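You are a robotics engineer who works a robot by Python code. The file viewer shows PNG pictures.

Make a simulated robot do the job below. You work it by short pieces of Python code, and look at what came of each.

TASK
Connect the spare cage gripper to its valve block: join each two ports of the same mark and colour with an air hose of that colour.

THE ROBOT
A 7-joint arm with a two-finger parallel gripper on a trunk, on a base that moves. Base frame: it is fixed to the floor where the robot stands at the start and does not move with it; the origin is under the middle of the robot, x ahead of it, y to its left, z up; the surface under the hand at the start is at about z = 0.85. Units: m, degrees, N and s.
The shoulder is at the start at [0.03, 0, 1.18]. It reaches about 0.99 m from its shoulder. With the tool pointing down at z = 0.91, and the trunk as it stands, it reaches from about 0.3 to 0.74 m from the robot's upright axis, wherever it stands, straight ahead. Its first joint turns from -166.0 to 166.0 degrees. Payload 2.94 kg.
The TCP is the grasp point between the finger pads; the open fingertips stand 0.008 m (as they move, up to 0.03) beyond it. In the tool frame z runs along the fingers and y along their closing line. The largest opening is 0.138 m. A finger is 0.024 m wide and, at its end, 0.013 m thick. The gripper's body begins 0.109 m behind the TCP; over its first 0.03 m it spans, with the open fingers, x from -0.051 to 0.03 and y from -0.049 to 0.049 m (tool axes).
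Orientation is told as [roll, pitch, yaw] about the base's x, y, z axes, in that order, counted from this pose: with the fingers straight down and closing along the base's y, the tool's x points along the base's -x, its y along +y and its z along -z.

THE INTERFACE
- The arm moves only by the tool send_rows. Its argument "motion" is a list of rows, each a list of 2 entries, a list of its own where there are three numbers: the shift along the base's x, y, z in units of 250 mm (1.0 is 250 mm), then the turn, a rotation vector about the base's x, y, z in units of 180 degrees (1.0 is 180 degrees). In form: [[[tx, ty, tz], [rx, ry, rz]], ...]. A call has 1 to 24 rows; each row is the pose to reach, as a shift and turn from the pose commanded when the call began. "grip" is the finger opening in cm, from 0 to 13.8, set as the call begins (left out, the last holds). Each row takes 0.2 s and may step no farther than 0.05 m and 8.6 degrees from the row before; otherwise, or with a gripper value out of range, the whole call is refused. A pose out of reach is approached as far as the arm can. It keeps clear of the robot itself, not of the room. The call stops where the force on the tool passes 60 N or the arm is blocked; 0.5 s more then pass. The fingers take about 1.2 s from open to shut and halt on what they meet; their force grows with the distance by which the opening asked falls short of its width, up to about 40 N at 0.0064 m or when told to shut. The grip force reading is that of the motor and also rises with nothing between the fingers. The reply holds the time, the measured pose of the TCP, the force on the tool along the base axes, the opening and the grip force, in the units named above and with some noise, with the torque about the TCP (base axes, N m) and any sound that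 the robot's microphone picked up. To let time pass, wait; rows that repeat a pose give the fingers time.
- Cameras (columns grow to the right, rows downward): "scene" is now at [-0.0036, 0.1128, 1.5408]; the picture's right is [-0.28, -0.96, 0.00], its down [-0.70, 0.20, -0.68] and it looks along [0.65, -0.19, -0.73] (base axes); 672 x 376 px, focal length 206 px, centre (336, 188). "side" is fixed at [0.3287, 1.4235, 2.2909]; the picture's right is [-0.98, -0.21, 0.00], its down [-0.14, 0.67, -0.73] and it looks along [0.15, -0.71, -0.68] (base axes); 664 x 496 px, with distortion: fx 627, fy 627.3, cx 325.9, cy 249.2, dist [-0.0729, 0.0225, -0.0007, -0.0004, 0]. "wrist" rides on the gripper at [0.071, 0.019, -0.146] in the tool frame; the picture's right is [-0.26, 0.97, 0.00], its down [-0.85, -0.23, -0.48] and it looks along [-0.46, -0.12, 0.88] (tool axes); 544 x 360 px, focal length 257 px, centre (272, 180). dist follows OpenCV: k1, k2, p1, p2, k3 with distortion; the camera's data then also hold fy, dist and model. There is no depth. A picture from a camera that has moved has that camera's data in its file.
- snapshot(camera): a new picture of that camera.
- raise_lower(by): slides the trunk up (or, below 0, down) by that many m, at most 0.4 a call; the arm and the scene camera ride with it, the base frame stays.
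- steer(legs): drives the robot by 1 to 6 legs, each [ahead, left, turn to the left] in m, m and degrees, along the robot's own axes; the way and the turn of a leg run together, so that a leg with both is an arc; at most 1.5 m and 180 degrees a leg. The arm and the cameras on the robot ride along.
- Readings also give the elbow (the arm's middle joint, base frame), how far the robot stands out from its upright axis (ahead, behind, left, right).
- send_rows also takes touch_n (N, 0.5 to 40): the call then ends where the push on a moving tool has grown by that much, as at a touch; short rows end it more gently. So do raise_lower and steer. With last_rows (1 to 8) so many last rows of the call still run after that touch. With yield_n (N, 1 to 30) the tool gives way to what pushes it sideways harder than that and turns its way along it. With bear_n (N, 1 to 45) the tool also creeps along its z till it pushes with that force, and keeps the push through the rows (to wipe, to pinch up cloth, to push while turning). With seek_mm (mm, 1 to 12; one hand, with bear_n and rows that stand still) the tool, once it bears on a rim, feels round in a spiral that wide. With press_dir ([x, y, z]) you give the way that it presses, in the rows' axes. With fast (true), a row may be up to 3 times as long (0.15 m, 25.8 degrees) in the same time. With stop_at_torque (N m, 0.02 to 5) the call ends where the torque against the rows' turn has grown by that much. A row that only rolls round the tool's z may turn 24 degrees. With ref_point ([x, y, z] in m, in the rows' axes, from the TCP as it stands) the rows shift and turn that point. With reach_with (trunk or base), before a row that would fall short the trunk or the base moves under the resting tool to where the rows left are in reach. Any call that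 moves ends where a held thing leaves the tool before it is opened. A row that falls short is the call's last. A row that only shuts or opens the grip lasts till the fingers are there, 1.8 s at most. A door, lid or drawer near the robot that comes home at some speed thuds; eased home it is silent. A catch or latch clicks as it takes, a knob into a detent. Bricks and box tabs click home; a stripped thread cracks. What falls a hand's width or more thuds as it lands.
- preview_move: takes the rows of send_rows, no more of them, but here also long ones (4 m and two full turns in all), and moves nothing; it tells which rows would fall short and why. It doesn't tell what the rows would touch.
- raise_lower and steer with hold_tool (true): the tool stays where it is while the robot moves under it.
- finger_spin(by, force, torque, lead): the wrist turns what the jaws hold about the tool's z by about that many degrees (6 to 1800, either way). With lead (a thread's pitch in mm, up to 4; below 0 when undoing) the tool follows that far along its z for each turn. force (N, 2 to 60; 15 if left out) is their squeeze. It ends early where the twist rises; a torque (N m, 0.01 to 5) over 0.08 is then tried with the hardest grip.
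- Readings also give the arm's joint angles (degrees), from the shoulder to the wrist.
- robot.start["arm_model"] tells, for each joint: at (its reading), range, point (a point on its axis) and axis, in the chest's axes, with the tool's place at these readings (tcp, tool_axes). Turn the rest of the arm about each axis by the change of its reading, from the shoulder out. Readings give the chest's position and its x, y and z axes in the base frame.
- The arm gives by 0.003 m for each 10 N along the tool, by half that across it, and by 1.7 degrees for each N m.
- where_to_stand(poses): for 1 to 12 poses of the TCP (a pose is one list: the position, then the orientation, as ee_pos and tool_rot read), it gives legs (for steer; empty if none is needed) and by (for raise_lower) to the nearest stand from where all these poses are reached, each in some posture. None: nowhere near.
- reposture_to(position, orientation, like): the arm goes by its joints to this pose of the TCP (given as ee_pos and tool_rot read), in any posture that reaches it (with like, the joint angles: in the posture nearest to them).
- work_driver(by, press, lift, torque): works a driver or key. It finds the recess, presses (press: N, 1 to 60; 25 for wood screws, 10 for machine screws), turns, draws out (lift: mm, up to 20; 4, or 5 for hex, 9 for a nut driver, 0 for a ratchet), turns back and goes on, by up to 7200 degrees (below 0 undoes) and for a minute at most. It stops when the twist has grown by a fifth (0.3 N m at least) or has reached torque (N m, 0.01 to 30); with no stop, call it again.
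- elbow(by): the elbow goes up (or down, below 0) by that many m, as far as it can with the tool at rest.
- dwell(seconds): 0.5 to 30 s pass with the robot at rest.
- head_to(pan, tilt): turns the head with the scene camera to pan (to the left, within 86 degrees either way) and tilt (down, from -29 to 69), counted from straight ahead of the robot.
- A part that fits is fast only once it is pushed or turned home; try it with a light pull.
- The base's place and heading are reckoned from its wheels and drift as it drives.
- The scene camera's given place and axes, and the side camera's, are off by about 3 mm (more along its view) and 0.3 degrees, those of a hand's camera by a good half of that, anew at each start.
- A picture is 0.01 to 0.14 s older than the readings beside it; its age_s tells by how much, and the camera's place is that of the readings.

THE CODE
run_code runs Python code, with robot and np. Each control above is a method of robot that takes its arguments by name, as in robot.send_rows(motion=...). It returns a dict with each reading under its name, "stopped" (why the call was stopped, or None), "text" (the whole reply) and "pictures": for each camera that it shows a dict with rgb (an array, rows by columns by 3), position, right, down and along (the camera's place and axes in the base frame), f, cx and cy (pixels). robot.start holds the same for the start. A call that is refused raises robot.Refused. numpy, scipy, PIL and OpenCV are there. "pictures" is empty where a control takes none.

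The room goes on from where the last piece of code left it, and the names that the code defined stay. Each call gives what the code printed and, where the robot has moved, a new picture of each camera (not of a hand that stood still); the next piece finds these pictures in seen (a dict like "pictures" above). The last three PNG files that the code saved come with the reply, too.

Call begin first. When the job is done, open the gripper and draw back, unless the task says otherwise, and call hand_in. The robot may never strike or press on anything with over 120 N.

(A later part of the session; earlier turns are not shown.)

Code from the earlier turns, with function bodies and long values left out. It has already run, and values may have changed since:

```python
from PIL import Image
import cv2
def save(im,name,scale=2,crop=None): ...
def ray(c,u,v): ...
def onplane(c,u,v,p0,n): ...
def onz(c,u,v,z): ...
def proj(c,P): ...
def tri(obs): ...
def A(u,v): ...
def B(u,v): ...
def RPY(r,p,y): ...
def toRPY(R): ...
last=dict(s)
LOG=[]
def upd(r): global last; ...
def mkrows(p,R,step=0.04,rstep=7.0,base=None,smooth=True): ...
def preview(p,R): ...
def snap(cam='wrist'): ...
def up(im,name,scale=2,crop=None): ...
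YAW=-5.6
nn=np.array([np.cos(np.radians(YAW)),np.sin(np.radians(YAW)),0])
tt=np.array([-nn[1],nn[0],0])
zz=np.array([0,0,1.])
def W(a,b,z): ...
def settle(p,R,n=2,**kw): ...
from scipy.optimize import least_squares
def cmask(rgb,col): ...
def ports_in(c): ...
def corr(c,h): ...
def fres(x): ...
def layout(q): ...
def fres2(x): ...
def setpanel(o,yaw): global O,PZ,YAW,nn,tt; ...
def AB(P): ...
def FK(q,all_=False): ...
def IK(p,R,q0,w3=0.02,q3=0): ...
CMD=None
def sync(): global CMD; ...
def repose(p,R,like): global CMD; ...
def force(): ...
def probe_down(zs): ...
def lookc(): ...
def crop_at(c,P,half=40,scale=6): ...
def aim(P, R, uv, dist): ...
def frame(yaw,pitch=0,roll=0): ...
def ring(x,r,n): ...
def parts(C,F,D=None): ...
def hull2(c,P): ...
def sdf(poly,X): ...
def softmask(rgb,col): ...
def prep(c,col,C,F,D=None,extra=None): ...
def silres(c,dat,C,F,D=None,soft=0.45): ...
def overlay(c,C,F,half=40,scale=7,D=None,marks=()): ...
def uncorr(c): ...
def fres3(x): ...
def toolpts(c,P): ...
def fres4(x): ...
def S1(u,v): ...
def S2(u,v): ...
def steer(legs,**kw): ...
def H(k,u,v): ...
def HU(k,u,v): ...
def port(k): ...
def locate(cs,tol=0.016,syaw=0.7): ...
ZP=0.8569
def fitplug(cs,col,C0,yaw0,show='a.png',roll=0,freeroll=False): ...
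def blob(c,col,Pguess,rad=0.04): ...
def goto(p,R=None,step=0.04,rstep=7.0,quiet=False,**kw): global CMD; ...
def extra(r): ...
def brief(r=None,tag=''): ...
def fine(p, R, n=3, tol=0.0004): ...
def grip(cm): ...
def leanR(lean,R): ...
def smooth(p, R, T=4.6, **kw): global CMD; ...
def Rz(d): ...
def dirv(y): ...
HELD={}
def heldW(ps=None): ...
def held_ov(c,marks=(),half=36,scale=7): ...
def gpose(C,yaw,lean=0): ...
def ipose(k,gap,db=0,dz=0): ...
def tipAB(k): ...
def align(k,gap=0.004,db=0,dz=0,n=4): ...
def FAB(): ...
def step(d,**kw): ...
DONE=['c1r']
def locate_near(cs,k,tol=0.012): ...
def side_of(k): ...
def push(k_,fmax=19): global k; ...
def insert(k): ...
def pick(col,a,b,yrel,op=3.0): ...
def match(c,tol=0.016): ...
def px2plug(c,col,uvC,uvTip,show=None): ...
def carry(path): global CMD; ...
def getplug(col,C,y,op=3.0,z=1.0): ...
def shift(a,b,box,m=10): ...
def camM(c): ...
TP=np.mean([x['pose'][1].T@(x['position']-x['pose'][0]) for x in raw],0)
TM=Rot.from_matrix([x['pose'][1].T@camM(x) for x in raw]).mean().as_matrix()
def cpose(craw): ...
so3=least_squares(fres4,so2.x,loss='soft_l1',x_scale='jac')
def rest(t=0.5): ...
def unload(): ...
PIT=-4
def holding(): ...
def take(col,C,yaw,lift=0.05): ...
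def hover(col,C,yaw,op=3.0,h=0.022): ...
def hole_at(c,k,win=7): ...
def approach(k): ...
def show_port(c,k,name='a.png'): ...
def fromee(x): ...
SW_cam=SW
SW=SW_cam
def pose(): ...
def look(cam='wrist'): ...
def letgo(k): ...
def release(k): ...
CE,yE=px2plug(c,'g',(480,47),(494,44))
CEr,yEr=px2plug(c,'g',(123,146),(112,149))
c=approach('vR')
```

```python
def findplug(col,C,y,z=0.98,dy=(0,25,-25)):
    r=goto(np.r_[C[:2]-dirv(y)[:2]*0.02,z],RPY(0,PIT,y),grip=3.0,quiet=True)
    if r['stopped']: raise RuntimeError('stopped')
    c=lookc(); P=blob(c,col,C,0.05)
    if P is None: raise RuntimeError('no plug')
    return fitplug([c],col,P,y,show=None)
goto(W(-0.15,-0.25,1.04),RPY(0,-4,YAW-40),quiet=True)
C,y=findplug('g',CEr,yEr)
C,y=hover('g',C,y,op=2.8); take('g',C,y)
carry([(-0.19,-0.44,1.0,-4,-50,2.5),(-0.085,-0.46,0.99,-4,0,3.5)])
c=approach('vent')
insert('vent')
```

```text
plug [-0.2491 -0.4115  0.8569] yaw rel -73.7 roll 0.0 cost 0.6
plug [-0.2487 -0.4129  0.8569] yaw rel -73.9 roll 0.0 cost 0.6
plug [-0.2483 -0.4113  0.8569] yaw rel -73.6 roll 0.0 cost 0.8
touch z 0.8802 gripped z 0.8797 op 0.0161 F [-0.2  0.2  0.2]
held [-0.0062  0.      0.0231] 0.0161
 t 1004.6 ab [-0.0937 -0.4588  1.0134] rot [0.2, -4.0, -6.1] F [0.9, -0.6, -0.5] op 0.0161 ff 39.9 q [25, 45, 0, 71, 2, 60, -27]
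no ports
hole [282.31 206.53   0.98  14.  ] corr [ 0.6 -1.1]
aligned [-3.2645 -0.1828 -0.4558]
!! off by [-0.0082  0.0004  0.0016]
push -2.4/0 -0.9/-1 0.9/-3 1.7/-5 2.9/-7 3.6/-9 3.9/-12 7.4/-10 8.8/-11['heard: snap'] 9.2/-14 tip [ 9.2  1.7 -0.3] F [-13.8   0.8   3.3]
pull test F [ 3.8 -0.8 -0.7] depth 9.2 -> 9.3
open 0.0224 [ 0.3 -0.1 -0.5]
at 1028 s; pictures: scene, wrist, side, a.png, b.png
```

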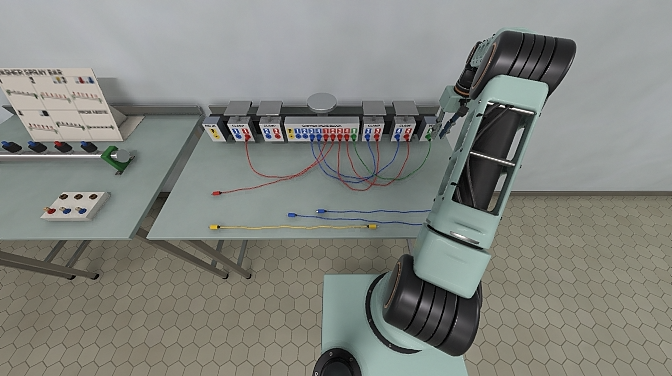

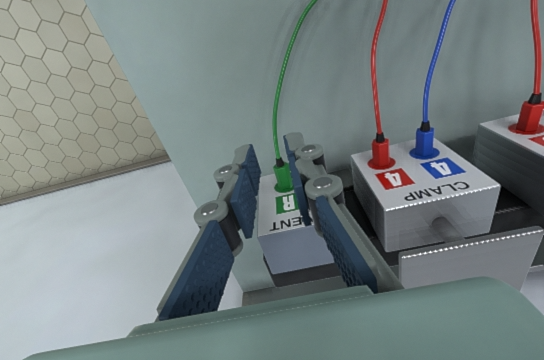

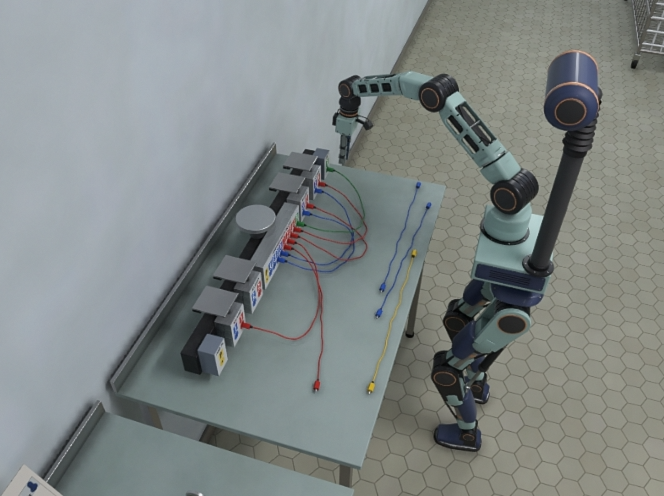

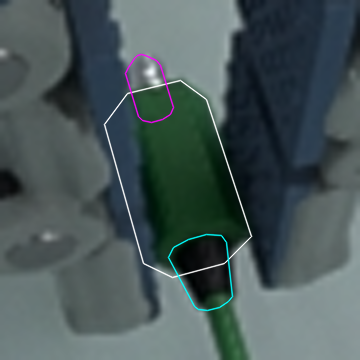

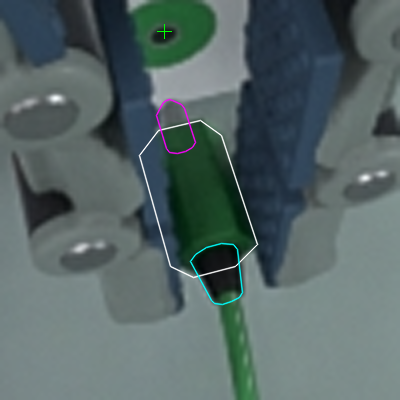

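```python
goto(W(-0.2,-0.25,1.1),RPY(0,-4,YAW),grip=9,quiet=True)
r=steer([[0,0.42,0]])
goto(W(-0.12,0.26,1.03),RPY(0,-10,YAW),quiet=True)
c=lookc(); locate([c],tol=0.022)
c=lookc(); locate([c],tol=0.012)
goto(W(-0.27,0.25,1.12),RPY(0,5,YAW),quiet=True); c=lookc()
```

```text
steer [[0, 0.42, 0]] dt 4.2 None [0.103, 0.341, -5.9] AB [-0.6859  0.2481  0.    ]
locate ['c2r', 'c2b', 'air', 'vP'] d [-0.0004  0.0154 -0.3154] rms 0.81
locate ['c2r', 'c2b', 'air', 'vP'] d [-0.0001  0.     -0.0248] rms 0.81
at 1040 s; pictures: scene, wrist, side
```

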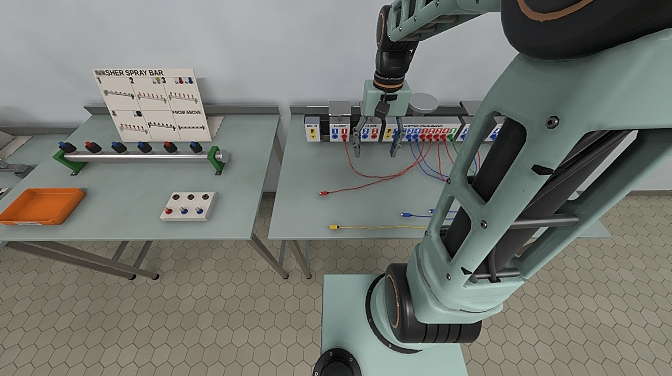

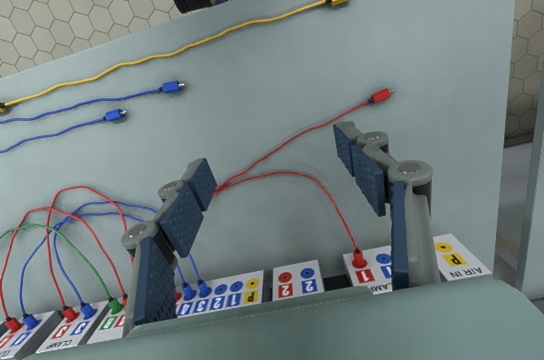

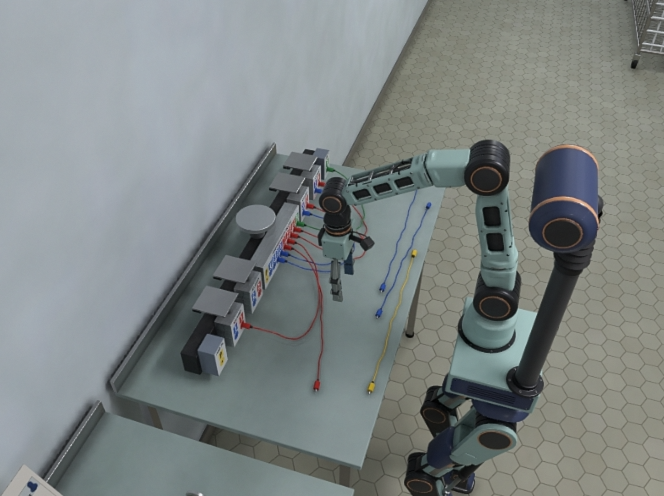

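```python
CJ,yJ=px2plug(c,'r',(380,96),(395,91))
CGl,yGl=px2plug(c,'b',(115,116),(128,113))
CHl,yHl=px2plug(c,'b',(172,87),(186,84))
getplug('r',CJ,yJ)
carry([(-0.2,0.36,1.01,-4,75,2.5),(-0.085,0.195,1.0,-4,0,4.6)])
c=approach('c2r')
insert('c2r')
```

```text
plug [-0.2515  0.4074  0.8569] yaw rel 98.1 roll 2.8 cost 0.4
plug [-0.3296 -0.002   0.8569] yaw rel 89.7 roll 0.9 cost 0.6
plug [-0.3452  0.104   0.8569] yaw rel 85.4 roll -2.0 cost 0.6
plug [-0.2507  0.4114  0.8569] yaw rel 98.9 roll 0.0 cost 0.8
plug [-0.2496  0.4106  0.8569] yaw rel 98.8 roll 0.0 cost 1.0
touch z 0.8807 gripped z 0.8789 op 0.0159 F [-0.4 -0.1  0.7]
held [-0.0062  0.      0.0221] 0.0159
 t 1065.3 ab [-0.0926  0.194   1.0226] rot [0.0, -3.9, -5.7] F [-0.2, 0.0, 0.1] op 0.0159 ff 40.0 q [0, 34, -5, 88, 4, 53, -6]
locate ['c1b', 'vb1', 'vb2'] d [ 0.0025 -0.0015  0.2023] rms 0.16
hole [283.7  205.67   0.83  15.  ] corr [-0.2  0.2]
aligned [-3.2287 -1.5367 -0.3844]
push -1.2/0 -0.6/-2 0.1/-4 -0.7/-8 tip [-0.7 -0.9 -0. ] F [-7.9  0.3  1. ]
Traceback (most recent call last):
  File "code77", line 8, in <module>
    insert('c2r')
    ~~~~~~^^^^^^^
  File "code48", line 76, in insert
    c=lookc();show_port(c,k,'b.png'); raise RuntimeError('no snap')
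                                      ^^^^^^^^^^^^^^^^^^^^^^^^^^^^^
RuntimeError: no snap
at 1079 s; pictures: scene, wrist, side, a.png, b.png
```

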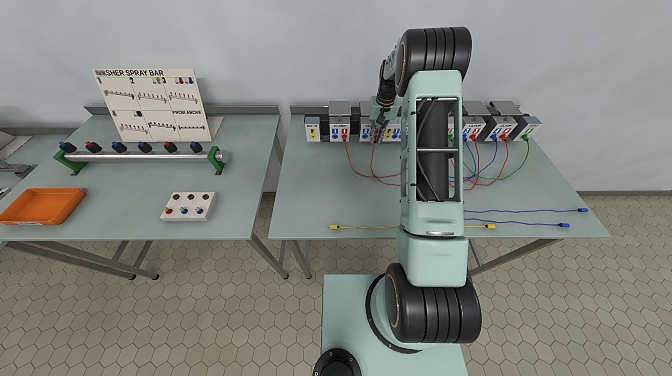

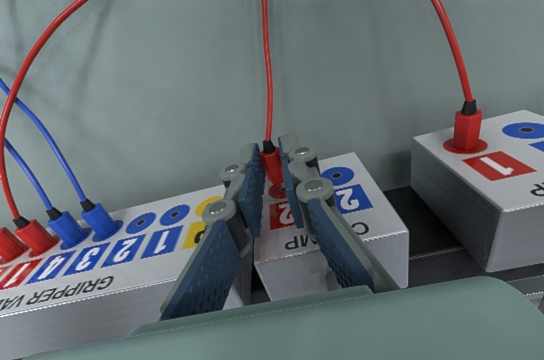

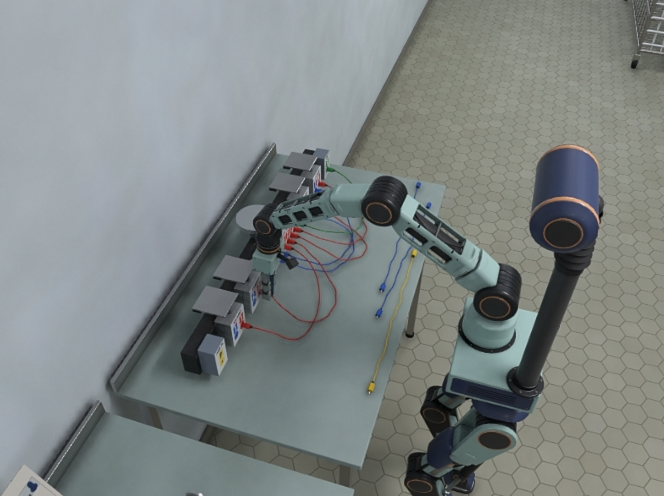

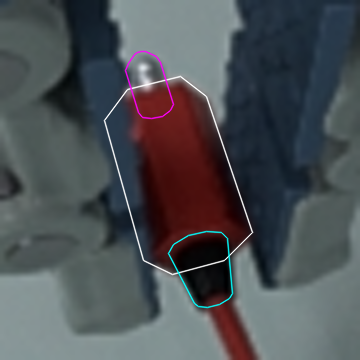

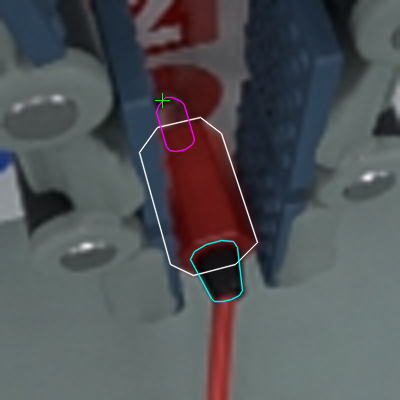

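```python
goto(CMD[0]-nn*0.009,step=0.004,quiet=True); rest(); sync()
HELD['C'][1]=-0.0005; HELD['C'][2]=0.0230
def align(k,gap=0.004,db=0,dz=0,n=6):
    p,R=ipose(k,gap,db,dz)
    r=goto(p,R,step=0.005,quiet=True,touch_n=3)
    for i in range(n):
        rest();sync();e=tipAB(k)-np.array([0,db,dz])*1000
        if np.hypot(e[1],e[2])<0.7: break
        if i<n-1: goto(CMD[0]+(p-CMD[0])*0.6,R,quiet=True)
    print('aligned',tipAB(k).round(1))
def insert(k):
    sd,d=side_of(k); holding()
    if d<0.035 and tipAB(k)[0]<-12:
        align(k,0.014,db=sd*0.0012)
        r=goto(CMD[0]+nn*0.009,step=0.002,quiet=True,touch_n=3)
        if r['stopped']: raise RuntimeError('touch on the way')
    for t in range(2):
        align(k,0.004,db=sd*0.0003 if d<0.035 else 0)
        if push(k): return release(k)
        if tipAB(k)[0]>3: break
        goto(CMD[0]-nn*0.009,step=0.004,quiet=True); rest(); sync()
    c=lookc();show_port(c,k,'b.png'); raise RuntimeError('no snap')
insert('c2r')
```

```text
aligned [-4.4  0.2 -0.4]
push -1.5/-0 0.5/-1 0.6/-4 1.9/-5 3.0/-8 4.8/-10 4.3/-12 8.2/-10['heard: snap'] 8.8/-12 tip [ 8.8  1.3 -0. ] F [-12.2   1.    1.6]
pull test F [ 6.3  0.  -0.9] depth 8.8 -> 8.7
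open 0.0226 [ 0.1  0.  -0.2]
at 1102 s; pictures: scene, wrist, side
```

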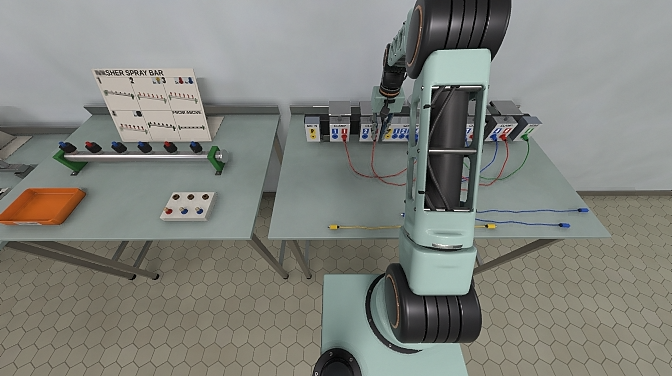

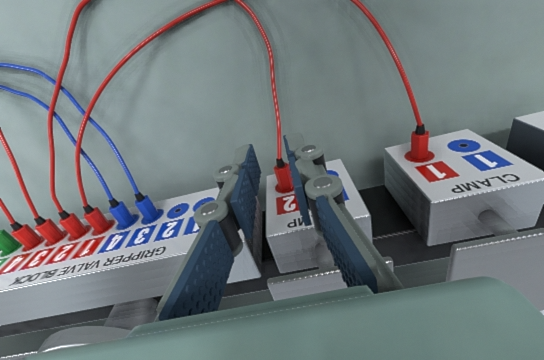

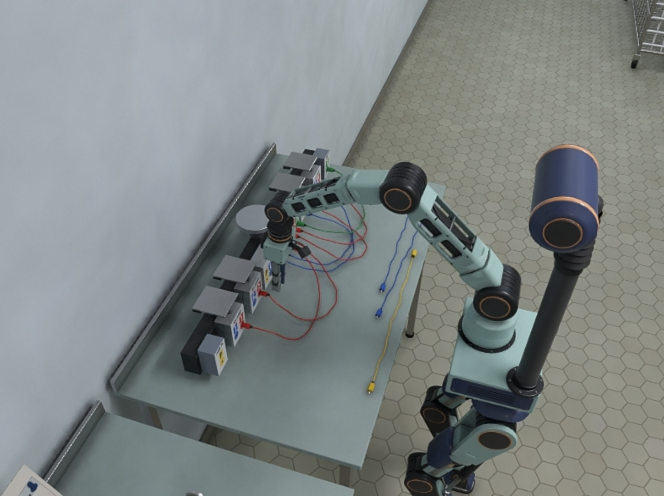

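```python
_take=take
def take(col,C,y):
    _take(col,C,y); HELD['C'][1]=-0.0005; HELD['C'][2]=0.5*(HELD['C'][2]+0.0232)
print(preview(*gpose(CGl,yGl))['text'])
goto(W(-0.2,0.1,1.03),RPY(0,-4,YAW+45),quiet=True)
getplug('b',CGl,yGl)
carry([(-0.30,0.1,0.97,-4,88,2),(-0.28,0.42,0.99,-4,85,4.6),(-0.085,0.237,1.01,-4,0,4.6)])
c=approach('c2b')
insert('c2b')
```

```text
every row is in reach
plug [-0.3328 -0.0017  0.8569] yaw rel 90.2 roll 0.0 cost 0.7
plug [-0.3311  0.0005  0.8569] yaw rel 90.4 roll 0.0 cost 1.0
touch z 0.8816 gripped z 0.8815 op 0.016 F [-0.5 -0.   1.7]
held [-0.0057  0.      0.0243] 0.016
 t 1133.1 ab [-0.0928  0.2362  1.032 ] rot [0.2, -3.9, -6.0] F [0.3, -0.4, 0.0] op 0.016 ff 40.2 q [-2, 34, -2, 87, 1, 54, 0]
locate ['c1b', 'vb1', 'vb2', 'vP'] d [-0.0003  0.0021 -0.0683] rms 0.4
hole [284.1  205.1    0.77   8.  ] corr [-0.1 -0.5]
aligned [-5.  -0.5 -0.1]
push -2.1/0 -0.1/-2 0.6/-3 0.9/-5 3.2/-7 3.4/-9 3.2/-12 6.7/-10 9.0/-11['heard: snap'] 9.3/-15 tip [ 9.3 -0.5  1.3] F [-15.    0.2   4.6]
pull test F [ 4.3  0.1 -0.3] depth 9.3 -> 8.9
open 0.0222 [-0.2 -0.2  0. ]
at 1158 s; pictures: scene, wrist, side, a.png, b.png
```

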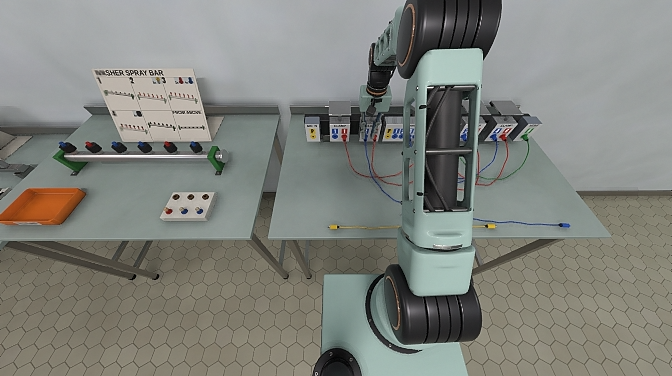

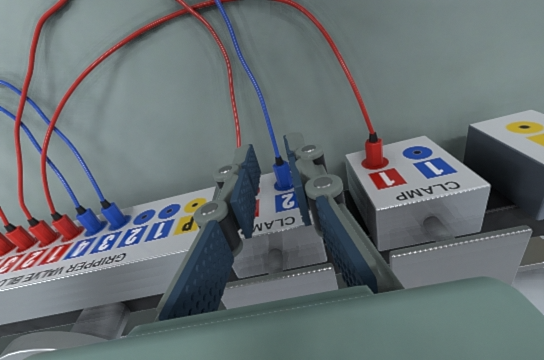

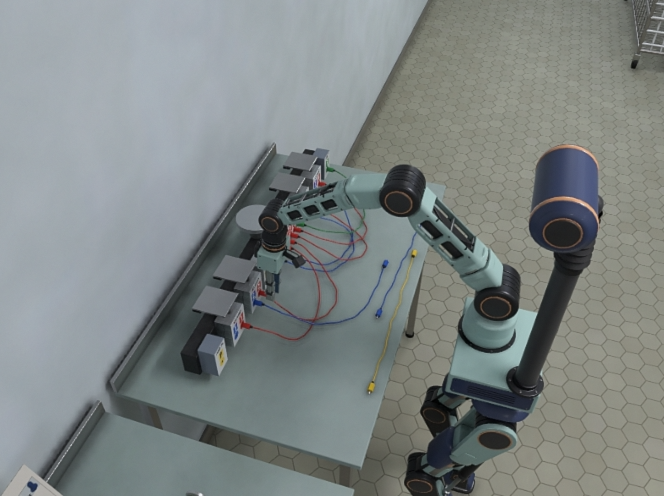

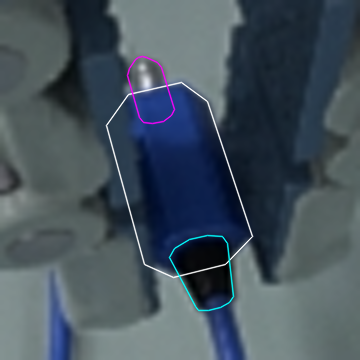

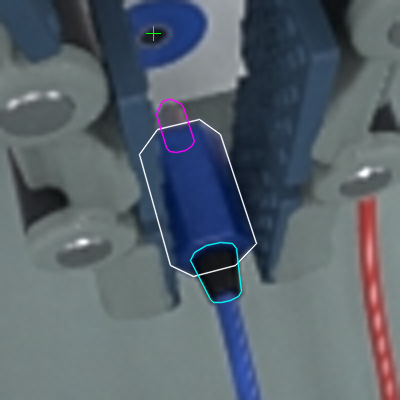

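```python
goto(W(-0.2,0.05,1.04),RPY(0,-4,YAW-45),quiet=True)
C,y=findplug('b',W(-0.305,-0.12,ZP),YAW-90)
C,y=hover('b',C,y,op=2.8); take('b',C,y)
carry([(-0.24,-0.07,1.01,-4,-70,2.5),(-0.085,0.077,1.01,-4,0,4.6)])
c=approach('vb2')
insert('vb2')
```

```text
plug [-0.3141 -0.109   0.8569] yaw rel -92.8 roll 0.0 cost 0.6
plug [-0.3157 -0.108   0.8569] yaw rel -92.9 roll 0.0 cost 0.8
plug [-0.3137 -0.1091  0.8569] yaw rel -92.8 roll 0.0 cost 1.0
touch z 0.8797 gripped z 0.8789 op 0.0159 F [-0.1  0.1 -0.1]
held [-0.0072  0.      0.0227] 0.0159
 t 1185.0 ab [-0.0933  0.0775  1.0322] rot [0.1, -4.3, -5.9] F [-0.7, 0.2, -0.1] op 0.0159 ff 39.7 q [13, 36, -2, 82, 3, 56, -17]
locate ['vP'] d [-0.0006 -0.0012  0.0014] rms 0.0
hole [281.39 206.03   0.86   7.  ] corr [ 0.  -0.1]
aligned [-15.    1.8   0. ]
aligned [-5.  -0.  -0.1]
push -1.8/0 0.6/0 2.2/-1 2.4/-3 3.2/-5 4.7/-6 5.3/-9 6.5/-11 5.5/-13 10.6/-10['heard: snap'] 11.2/-14 tip [11.2  1.5  0.7] F [-14.1   0.4   2.5]
pull test F [ 5.8 -1.1 -0.8] depth 11.2 -> 10.4
open 0.0203 [-0.1 -0.1  0.2]
at 1214 s; pictures: scene, wrist, side, a.png, b.png
```

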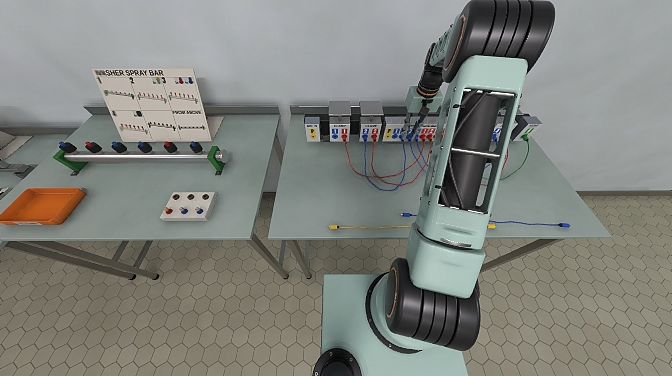

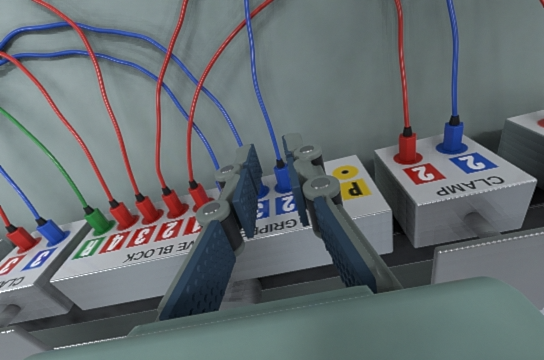

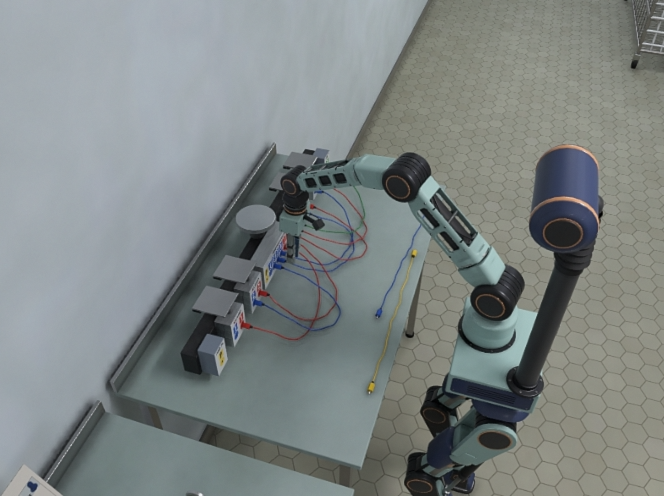

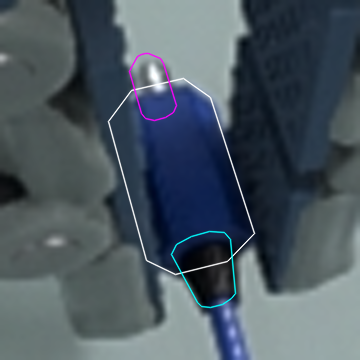

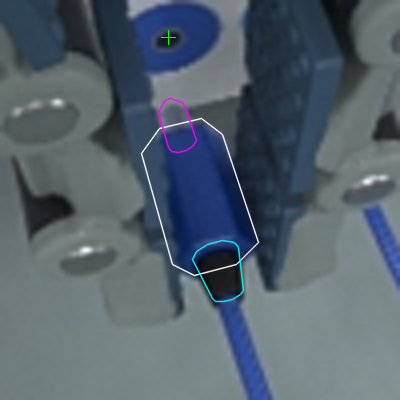

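```python
print(preview(*gpose(CHl,yHl))['text'])
goto(W(-0.2,0.1,1.04),RPY(0,-4,YAW+45),quiet=True)
getplug('b',CHl,yHl,op=2.8)
carry([(-0.28,0.17,0.98,-4,80,2.5),(-0.29,0.54,0.99,-4,88,4.6),(-0.085,0.367,1.01,-4,0,4.6)])
c=approach('c1b')
insert('c1b')
```

```text
every row is in reach
plug [-0.3461  0.1072  0.8569] yaw rel 87.1 roll 0.0 cost 0.7
plug [-0.3458  0.1065  0.8569] yaw rel 87.4 roll 0.0 cost 0.9
touch z 0.8794 gripped z 0.8788 op 0.0162 F [-0.1  0.2  0.1]
held [-0.0064  0.      0.0226] 0.0162
 t 1244.7 ab [-0.0938  0.3662  1.0336] rot [0.2, -4.3, -5.9] F [0.4, 0.2, -0.5] op 0.0162 ff 39.7 q [-13, 36, 0, 83, -1, 56, 14]
locate ['vb1', 'air', 'vP'] d [0.0011 0.0011 0.1164] rms 0.2
hole [284.54 205.49   0.77   9.  ] corr [-0.1  0. ]
aligned [-3.9 -0.4 -0.3]
push -0.6/0 -0.4/-1 0.7/-3 2.3/-6 3.6/-7 3.9/-10 4.1/-11 7.6/-10['heard: snap'] 9.4/-12 tip [ 9.4 -0.4  0.2] F [-12.4  -1.    3.2]
pull test F [ 9.1  0.9 -3.3] depth 9.4 -> 8.4
open 0.0222 [-0.1 -0.1 -0.2]
at 1271 s; pictures: scene, wrist, side, a.png, b.png
```

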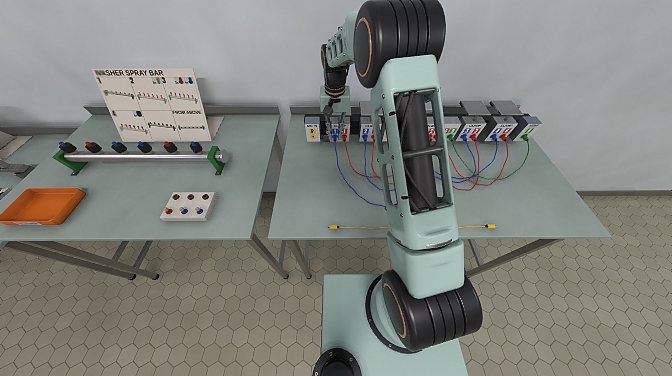

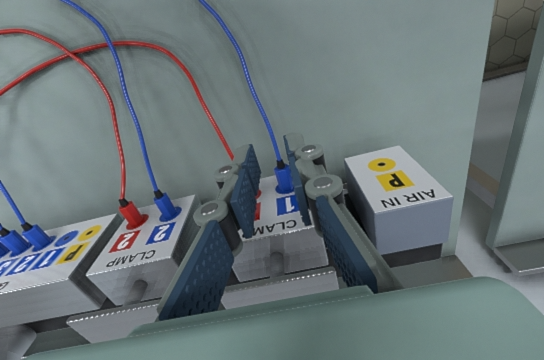

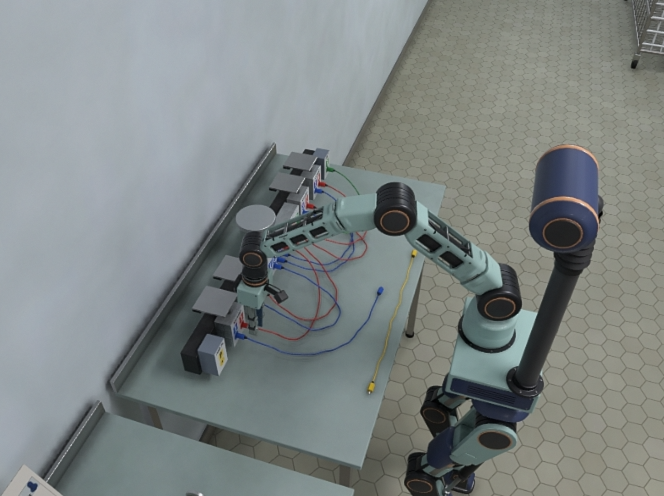

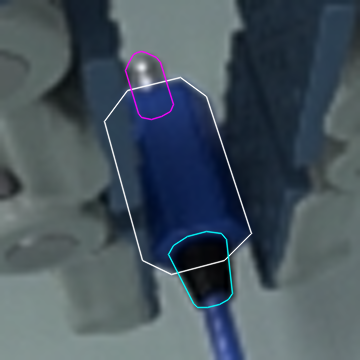

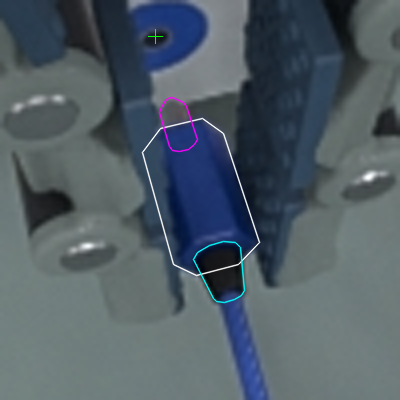

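```python
goto(W(-0.2,0.15,1.04),RPY(0,-4,YAW-45),quiet=True)
C,y=findplug('b',W(-0.325,0.0,ZP),YAW-90)
C,y=hover('b',C,y,op=2.8); take('b',C,y)
carry([(-0.24,0.01,1.01,-4,-70,2.5),(-0.085,0.107,1.01,-4,0,4.6)])
c=approach('vb1')
insert('vb1')
```

```text
plug [-0.3295  0.0142  0.8569] yaw rel -94.9 roll 0.0 cost 0.7
plug [-0.3295  0.0141  0.8569] yaw rel -94.7 roll 0.0 cost 1.0
plug [-0.3302  0.0147  0.8569] yaw rel -94.7 roll 0.0 cost 1.1
touch z 0.8809 gripped z 0.88 op 0.016 F [-0.8 -0.1  1.6]
held [-0.0056  0.      0.023 ] 0.016
 t 1299.4 ab [-0.0926  0.109   1.0318] rot [-0.2, -4.4, -6.0] F [-0.4, 0.0, 0.3] op 0.016 ff 39.5 q [11, 35, -1, 84, 2, 55, -13]
no ports
hole [280.88 205.04   0.91   9.  ] corr [-1.1 -0.4]
aligned [-14.8   1.9   0.2]
aligned [-3.8 -0.4  0.2]
!! off by [-0.0081  0.0008  0.0005]
push -1.5/0 0.1/-0 1.2/-0 2.4/-2 3.6/-5 4.5/-6 6.1/-9 6.8/-12 8.7/-10['heard: snap'] 10.4/-10 9.9/-15 tip [ 9.9 -0.   0.5] F [-14.8   0.8   3.3]
pull test F [ 3.8 -0.1 -1.4] depth 9.9 -> 10.5
open 0.0204 [-0.  -0.7 -0.2]
at 1331 s; pictures: scene, wrist, side, a.png, b.png
```

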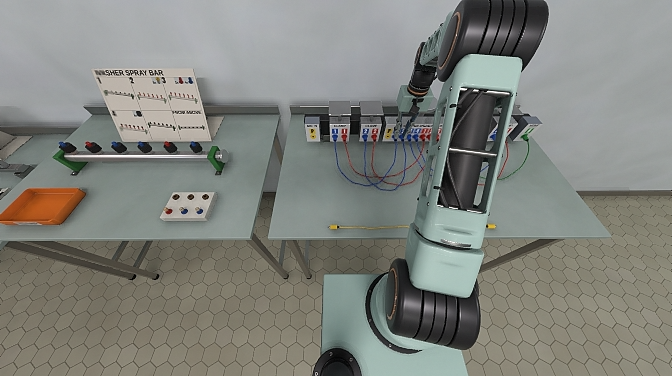

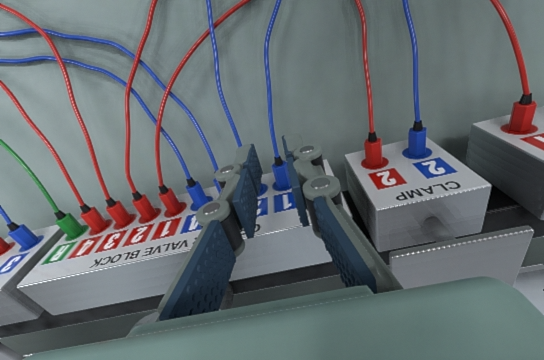

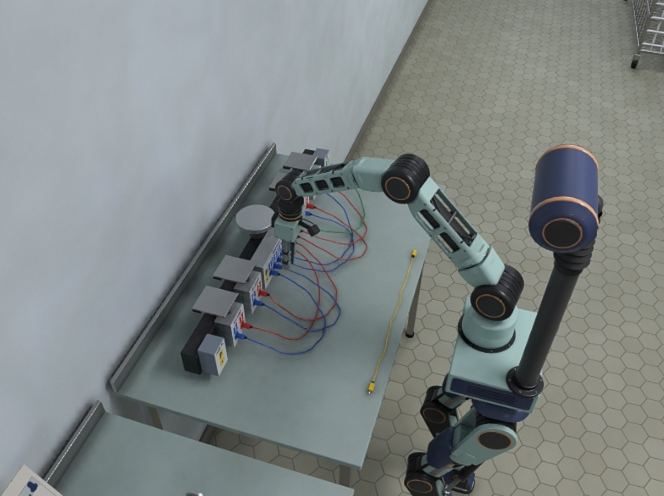

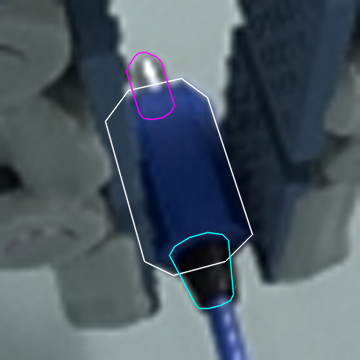

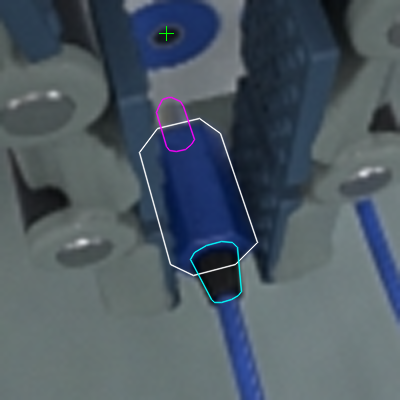

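```python
t=preview(*gpose(W(-0.39,0.37,ZP),YAW+90))['text'];print(t)
assert 'every' in t
goto(W(-0.22,0.25,1.04),RPY(0,-4,YAW+45),quiet=True)
C,y=findplug('y',W(-0.39,0.37,ZP),YAW+90)
C,y=hover('y',C,y,op=2.8); take('y',C,y)
carry([(-0.30,0.44,0.98,-4,75,2.5),(-0.22,0.54,0.99,-4,65,3),(-0.085,0.46,1.0,-4,0,4)])
c=approach('air')
insert('air')
```

```text
every row is in reach
plug [-0.3921  0.3728  0.8569] yaw rel 90.2 roll 0.0 cost 0.6
plug [-0.3916  0.3734  0.8569] yaw rel 90.2 roll 0.0 cost 0.8
plug [-0.3918  0.3738  0.8569] yaw rel 90.0 roll 0.0 cost 0.9
touch z 0.881 gripped z 0.8791 op 0.0159 F [-0.  -0.1 -0.4]
held [-0.0056  0.      0.0221] 0.0159
 t 1362.0 ab [-0.0925  0.4599  1.0228] rot [0.0, -3.9, -6.0] F [0.3, 0.6, -0.6] op 0.0159 ff 40.2 q [-23, 41, 0, 75, -1, 59, 23]
no ports
hole [283.01 206.78   1.    11.  ] corr [-0.2  0.6]
aligned [-3.2 -0.4  0.1]
push -1.3/-0 0.7/-0 1.9/0 3.4/-2 4.6/-4 6.2/-7 6.8/-8 7.4/-11 7.7/-13 10.7/-10['heard: snap'] 12.2/-13 tip [12.2 -0.2  0.1] F [-13.4   0.    3.6]
pull test F [ 7.8  1.4 -1.9] depth 12.2 -> 11.4
open 0.0222 [ 0.2 -0.2  0.2]
at 1390 s; pictures: scene, wrist, side, a.png, b.png
```

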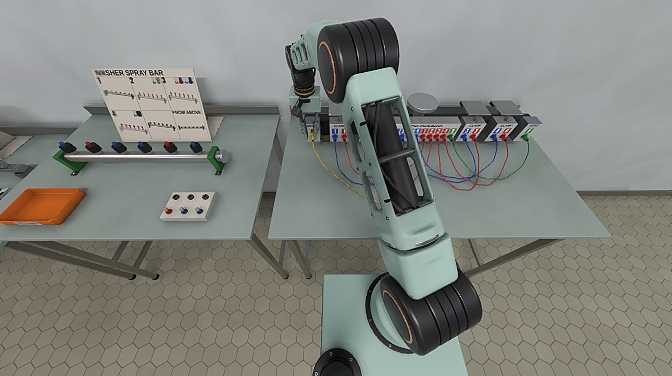

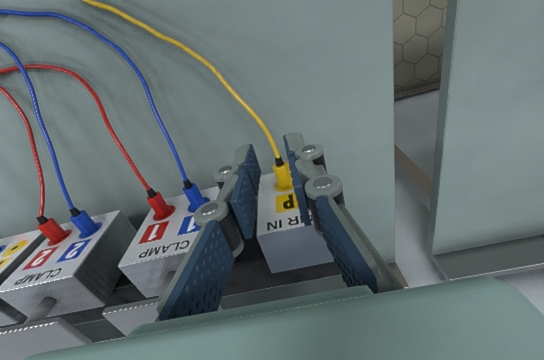

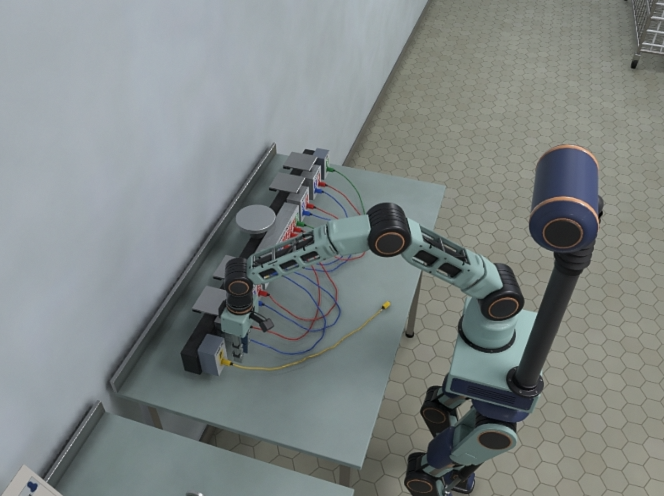

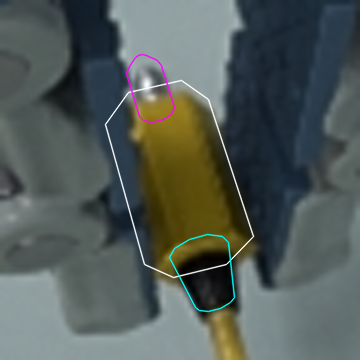

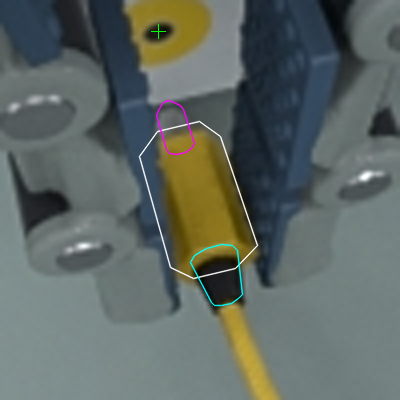

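```python
sdc=seen['side']; Cy=onz(sdc,386,305,ZP); Cy2=onz(sdc,376,316,ZP); yy=np.degrees(np.arctan2(*(Cy-Cy2)[[1,0]])); print(AB(Cy),yy-YAW)
goto(W(-0.2,0.2,1.04),RPY(0,-4,YAW-55),quiet=True)
t=preview(*gpose(Cy,yy))['text'];print(t)
assert 'every' in t
C,y=findplug('y',Cy,yy)
C,y=hover('y',C,y,op=2.8); take('y',C,y)
carry([(-0.25,0.07,1.01,-4,-85,2.5),(-0.085,0.137,1.01,-4,0,4.6)])
c=approach('vP')
insert('vP')
```

```text
[-0.3508  0.053   0.8569] -108.87336003946855
every row is in reach
plug [-0.3593  0.0671  0.8569] yaw rel -115.2 roll 0.0 cost 0.7
plug [-0.3603  0.067   0.8569] yaw rel -115.5 roll 0.0 cost 1.0
plug [-0.3595  0.0672  0.8569] yaw rel -115.7 roll 0.0 cost 1.6
touch z 0.8799 gripped z 0.8795 op 0.016 F [-0.3  0.1  2.1]
held [-0.0066  0.      0.0231] 0.016
 t 1416.3 ab [-0.0924  0.138   1.0333] rot [-0.2, -4.2, -5.8] F [-0.2, 0.4, -0.2] op 0.016 ff 39.3 q [7, 34, -3, 86, 2, 54, -11]
no ports
hole [281.1 206.6   1.   13. ] corr [ 0.2 -0.8]
aligned [-14.5   1.5   0.1]
aligned [-3.9  0.5  0.3]
push -1.7/-0 0.8/-0 1.2/-1 3.1/-4 3.5/-5 5.2/-7 5.7/-10 5.4/-11 10.0/-10['heard: snap'] 10.9/-13 tip [10.9  0.5  0.3] F [-12.6   0.5   2. ]
pull test F [ 6.4 -0.7 -0.9] depth 10.9 -> 10.6
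open 0.0204 [ 0.5  0.2 -0.2]
at 1449 s; pictures: scene, wrist, side, a.png, b.png
```

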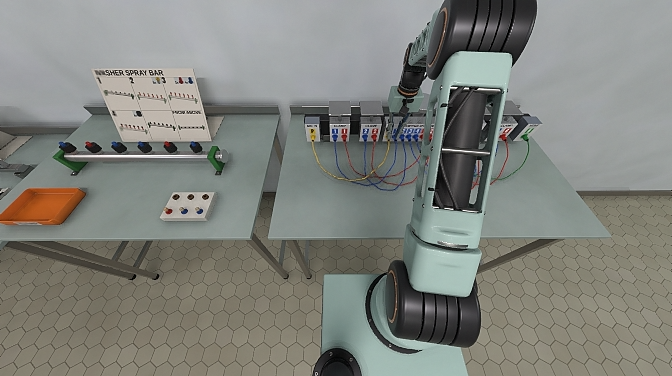

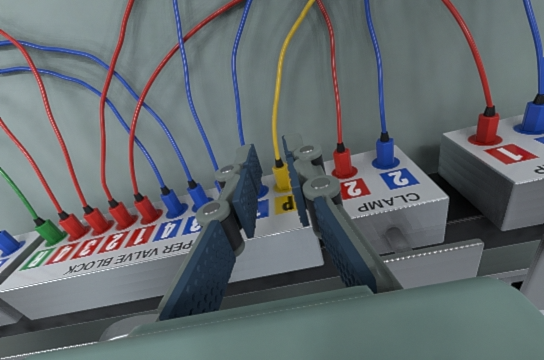

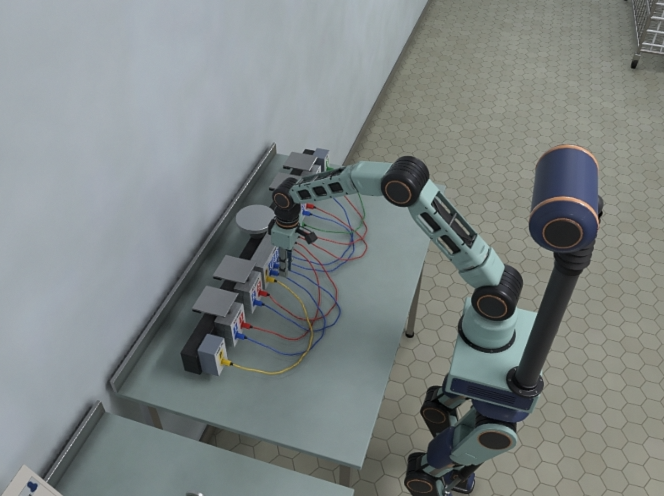

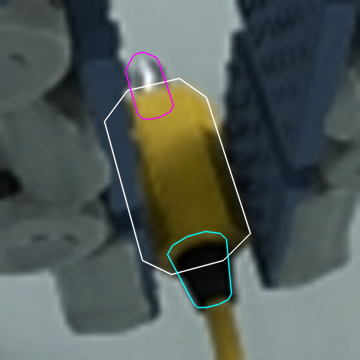

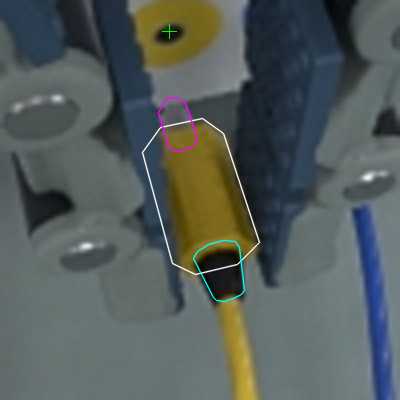

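```python
print(sorted(DONE),len(set(DONE)))
goto(W(-0.13,0.2,1.07),RPY(0,-4,YAW),quiet=True)
FV=[]
for a,b,z,pit in [(-0.11,0.35,1.03,-5),(-0.11,0.08,1.03,-5),(-0.11,-0.06,1.03,-5)]:
    goto(W(a,b,z),RPY(0,pit,YAW),grip=13.8,quiet=True); FV.append(lookc())
goto(W(-0.16,0.1,1.12),RPY(0,-4,YAW),quiet=True)
r=steer([[0,-0.33,0]])
for a,b,z,pit in [(-0.11,-0.30,1.03,-5),(-0.11,-0.43,1.03,-5),(-0.17,-0.12,1.06,10)]:
    goto(W(a,b,z),RPY(0,pit,YAW),quiet=True); FV.append(lookc())
ims=[cv2.resize(np.ascontiguousarray(v['rgb'][40:260,130:430][::-1,::-1]),None,fx=2,fy=2,interpolation=cv2.INTER_CUBIC) for v in FV[:5]]
Image.fromarray(np.vstack([np.hstack(ims[:3]),np.hstack(ims[3:]+[ims[0]*0])])).save('a.png')
up(FV[5],'b.png',2.5)
```

```text
['air', 'c1b', 'c1r', 'c2b', 'c2r', 'c3b', 'c3r', 'c4b', 'c4r', 'vP', 'vR', 'vb1', 'vb2', 'vb3', 'vb4', 'vent', 'vr1', 'vr2', 'vr3', 'vr4'] 20
steer [[0, -0.33, 0]] dt 3.3 None [0.0678, 0.0055, -6.1] AB [-0.6857 -0.1053  0.    ]
at 1469 s; pictures: scene, wrist, side, a.png, b.png
```

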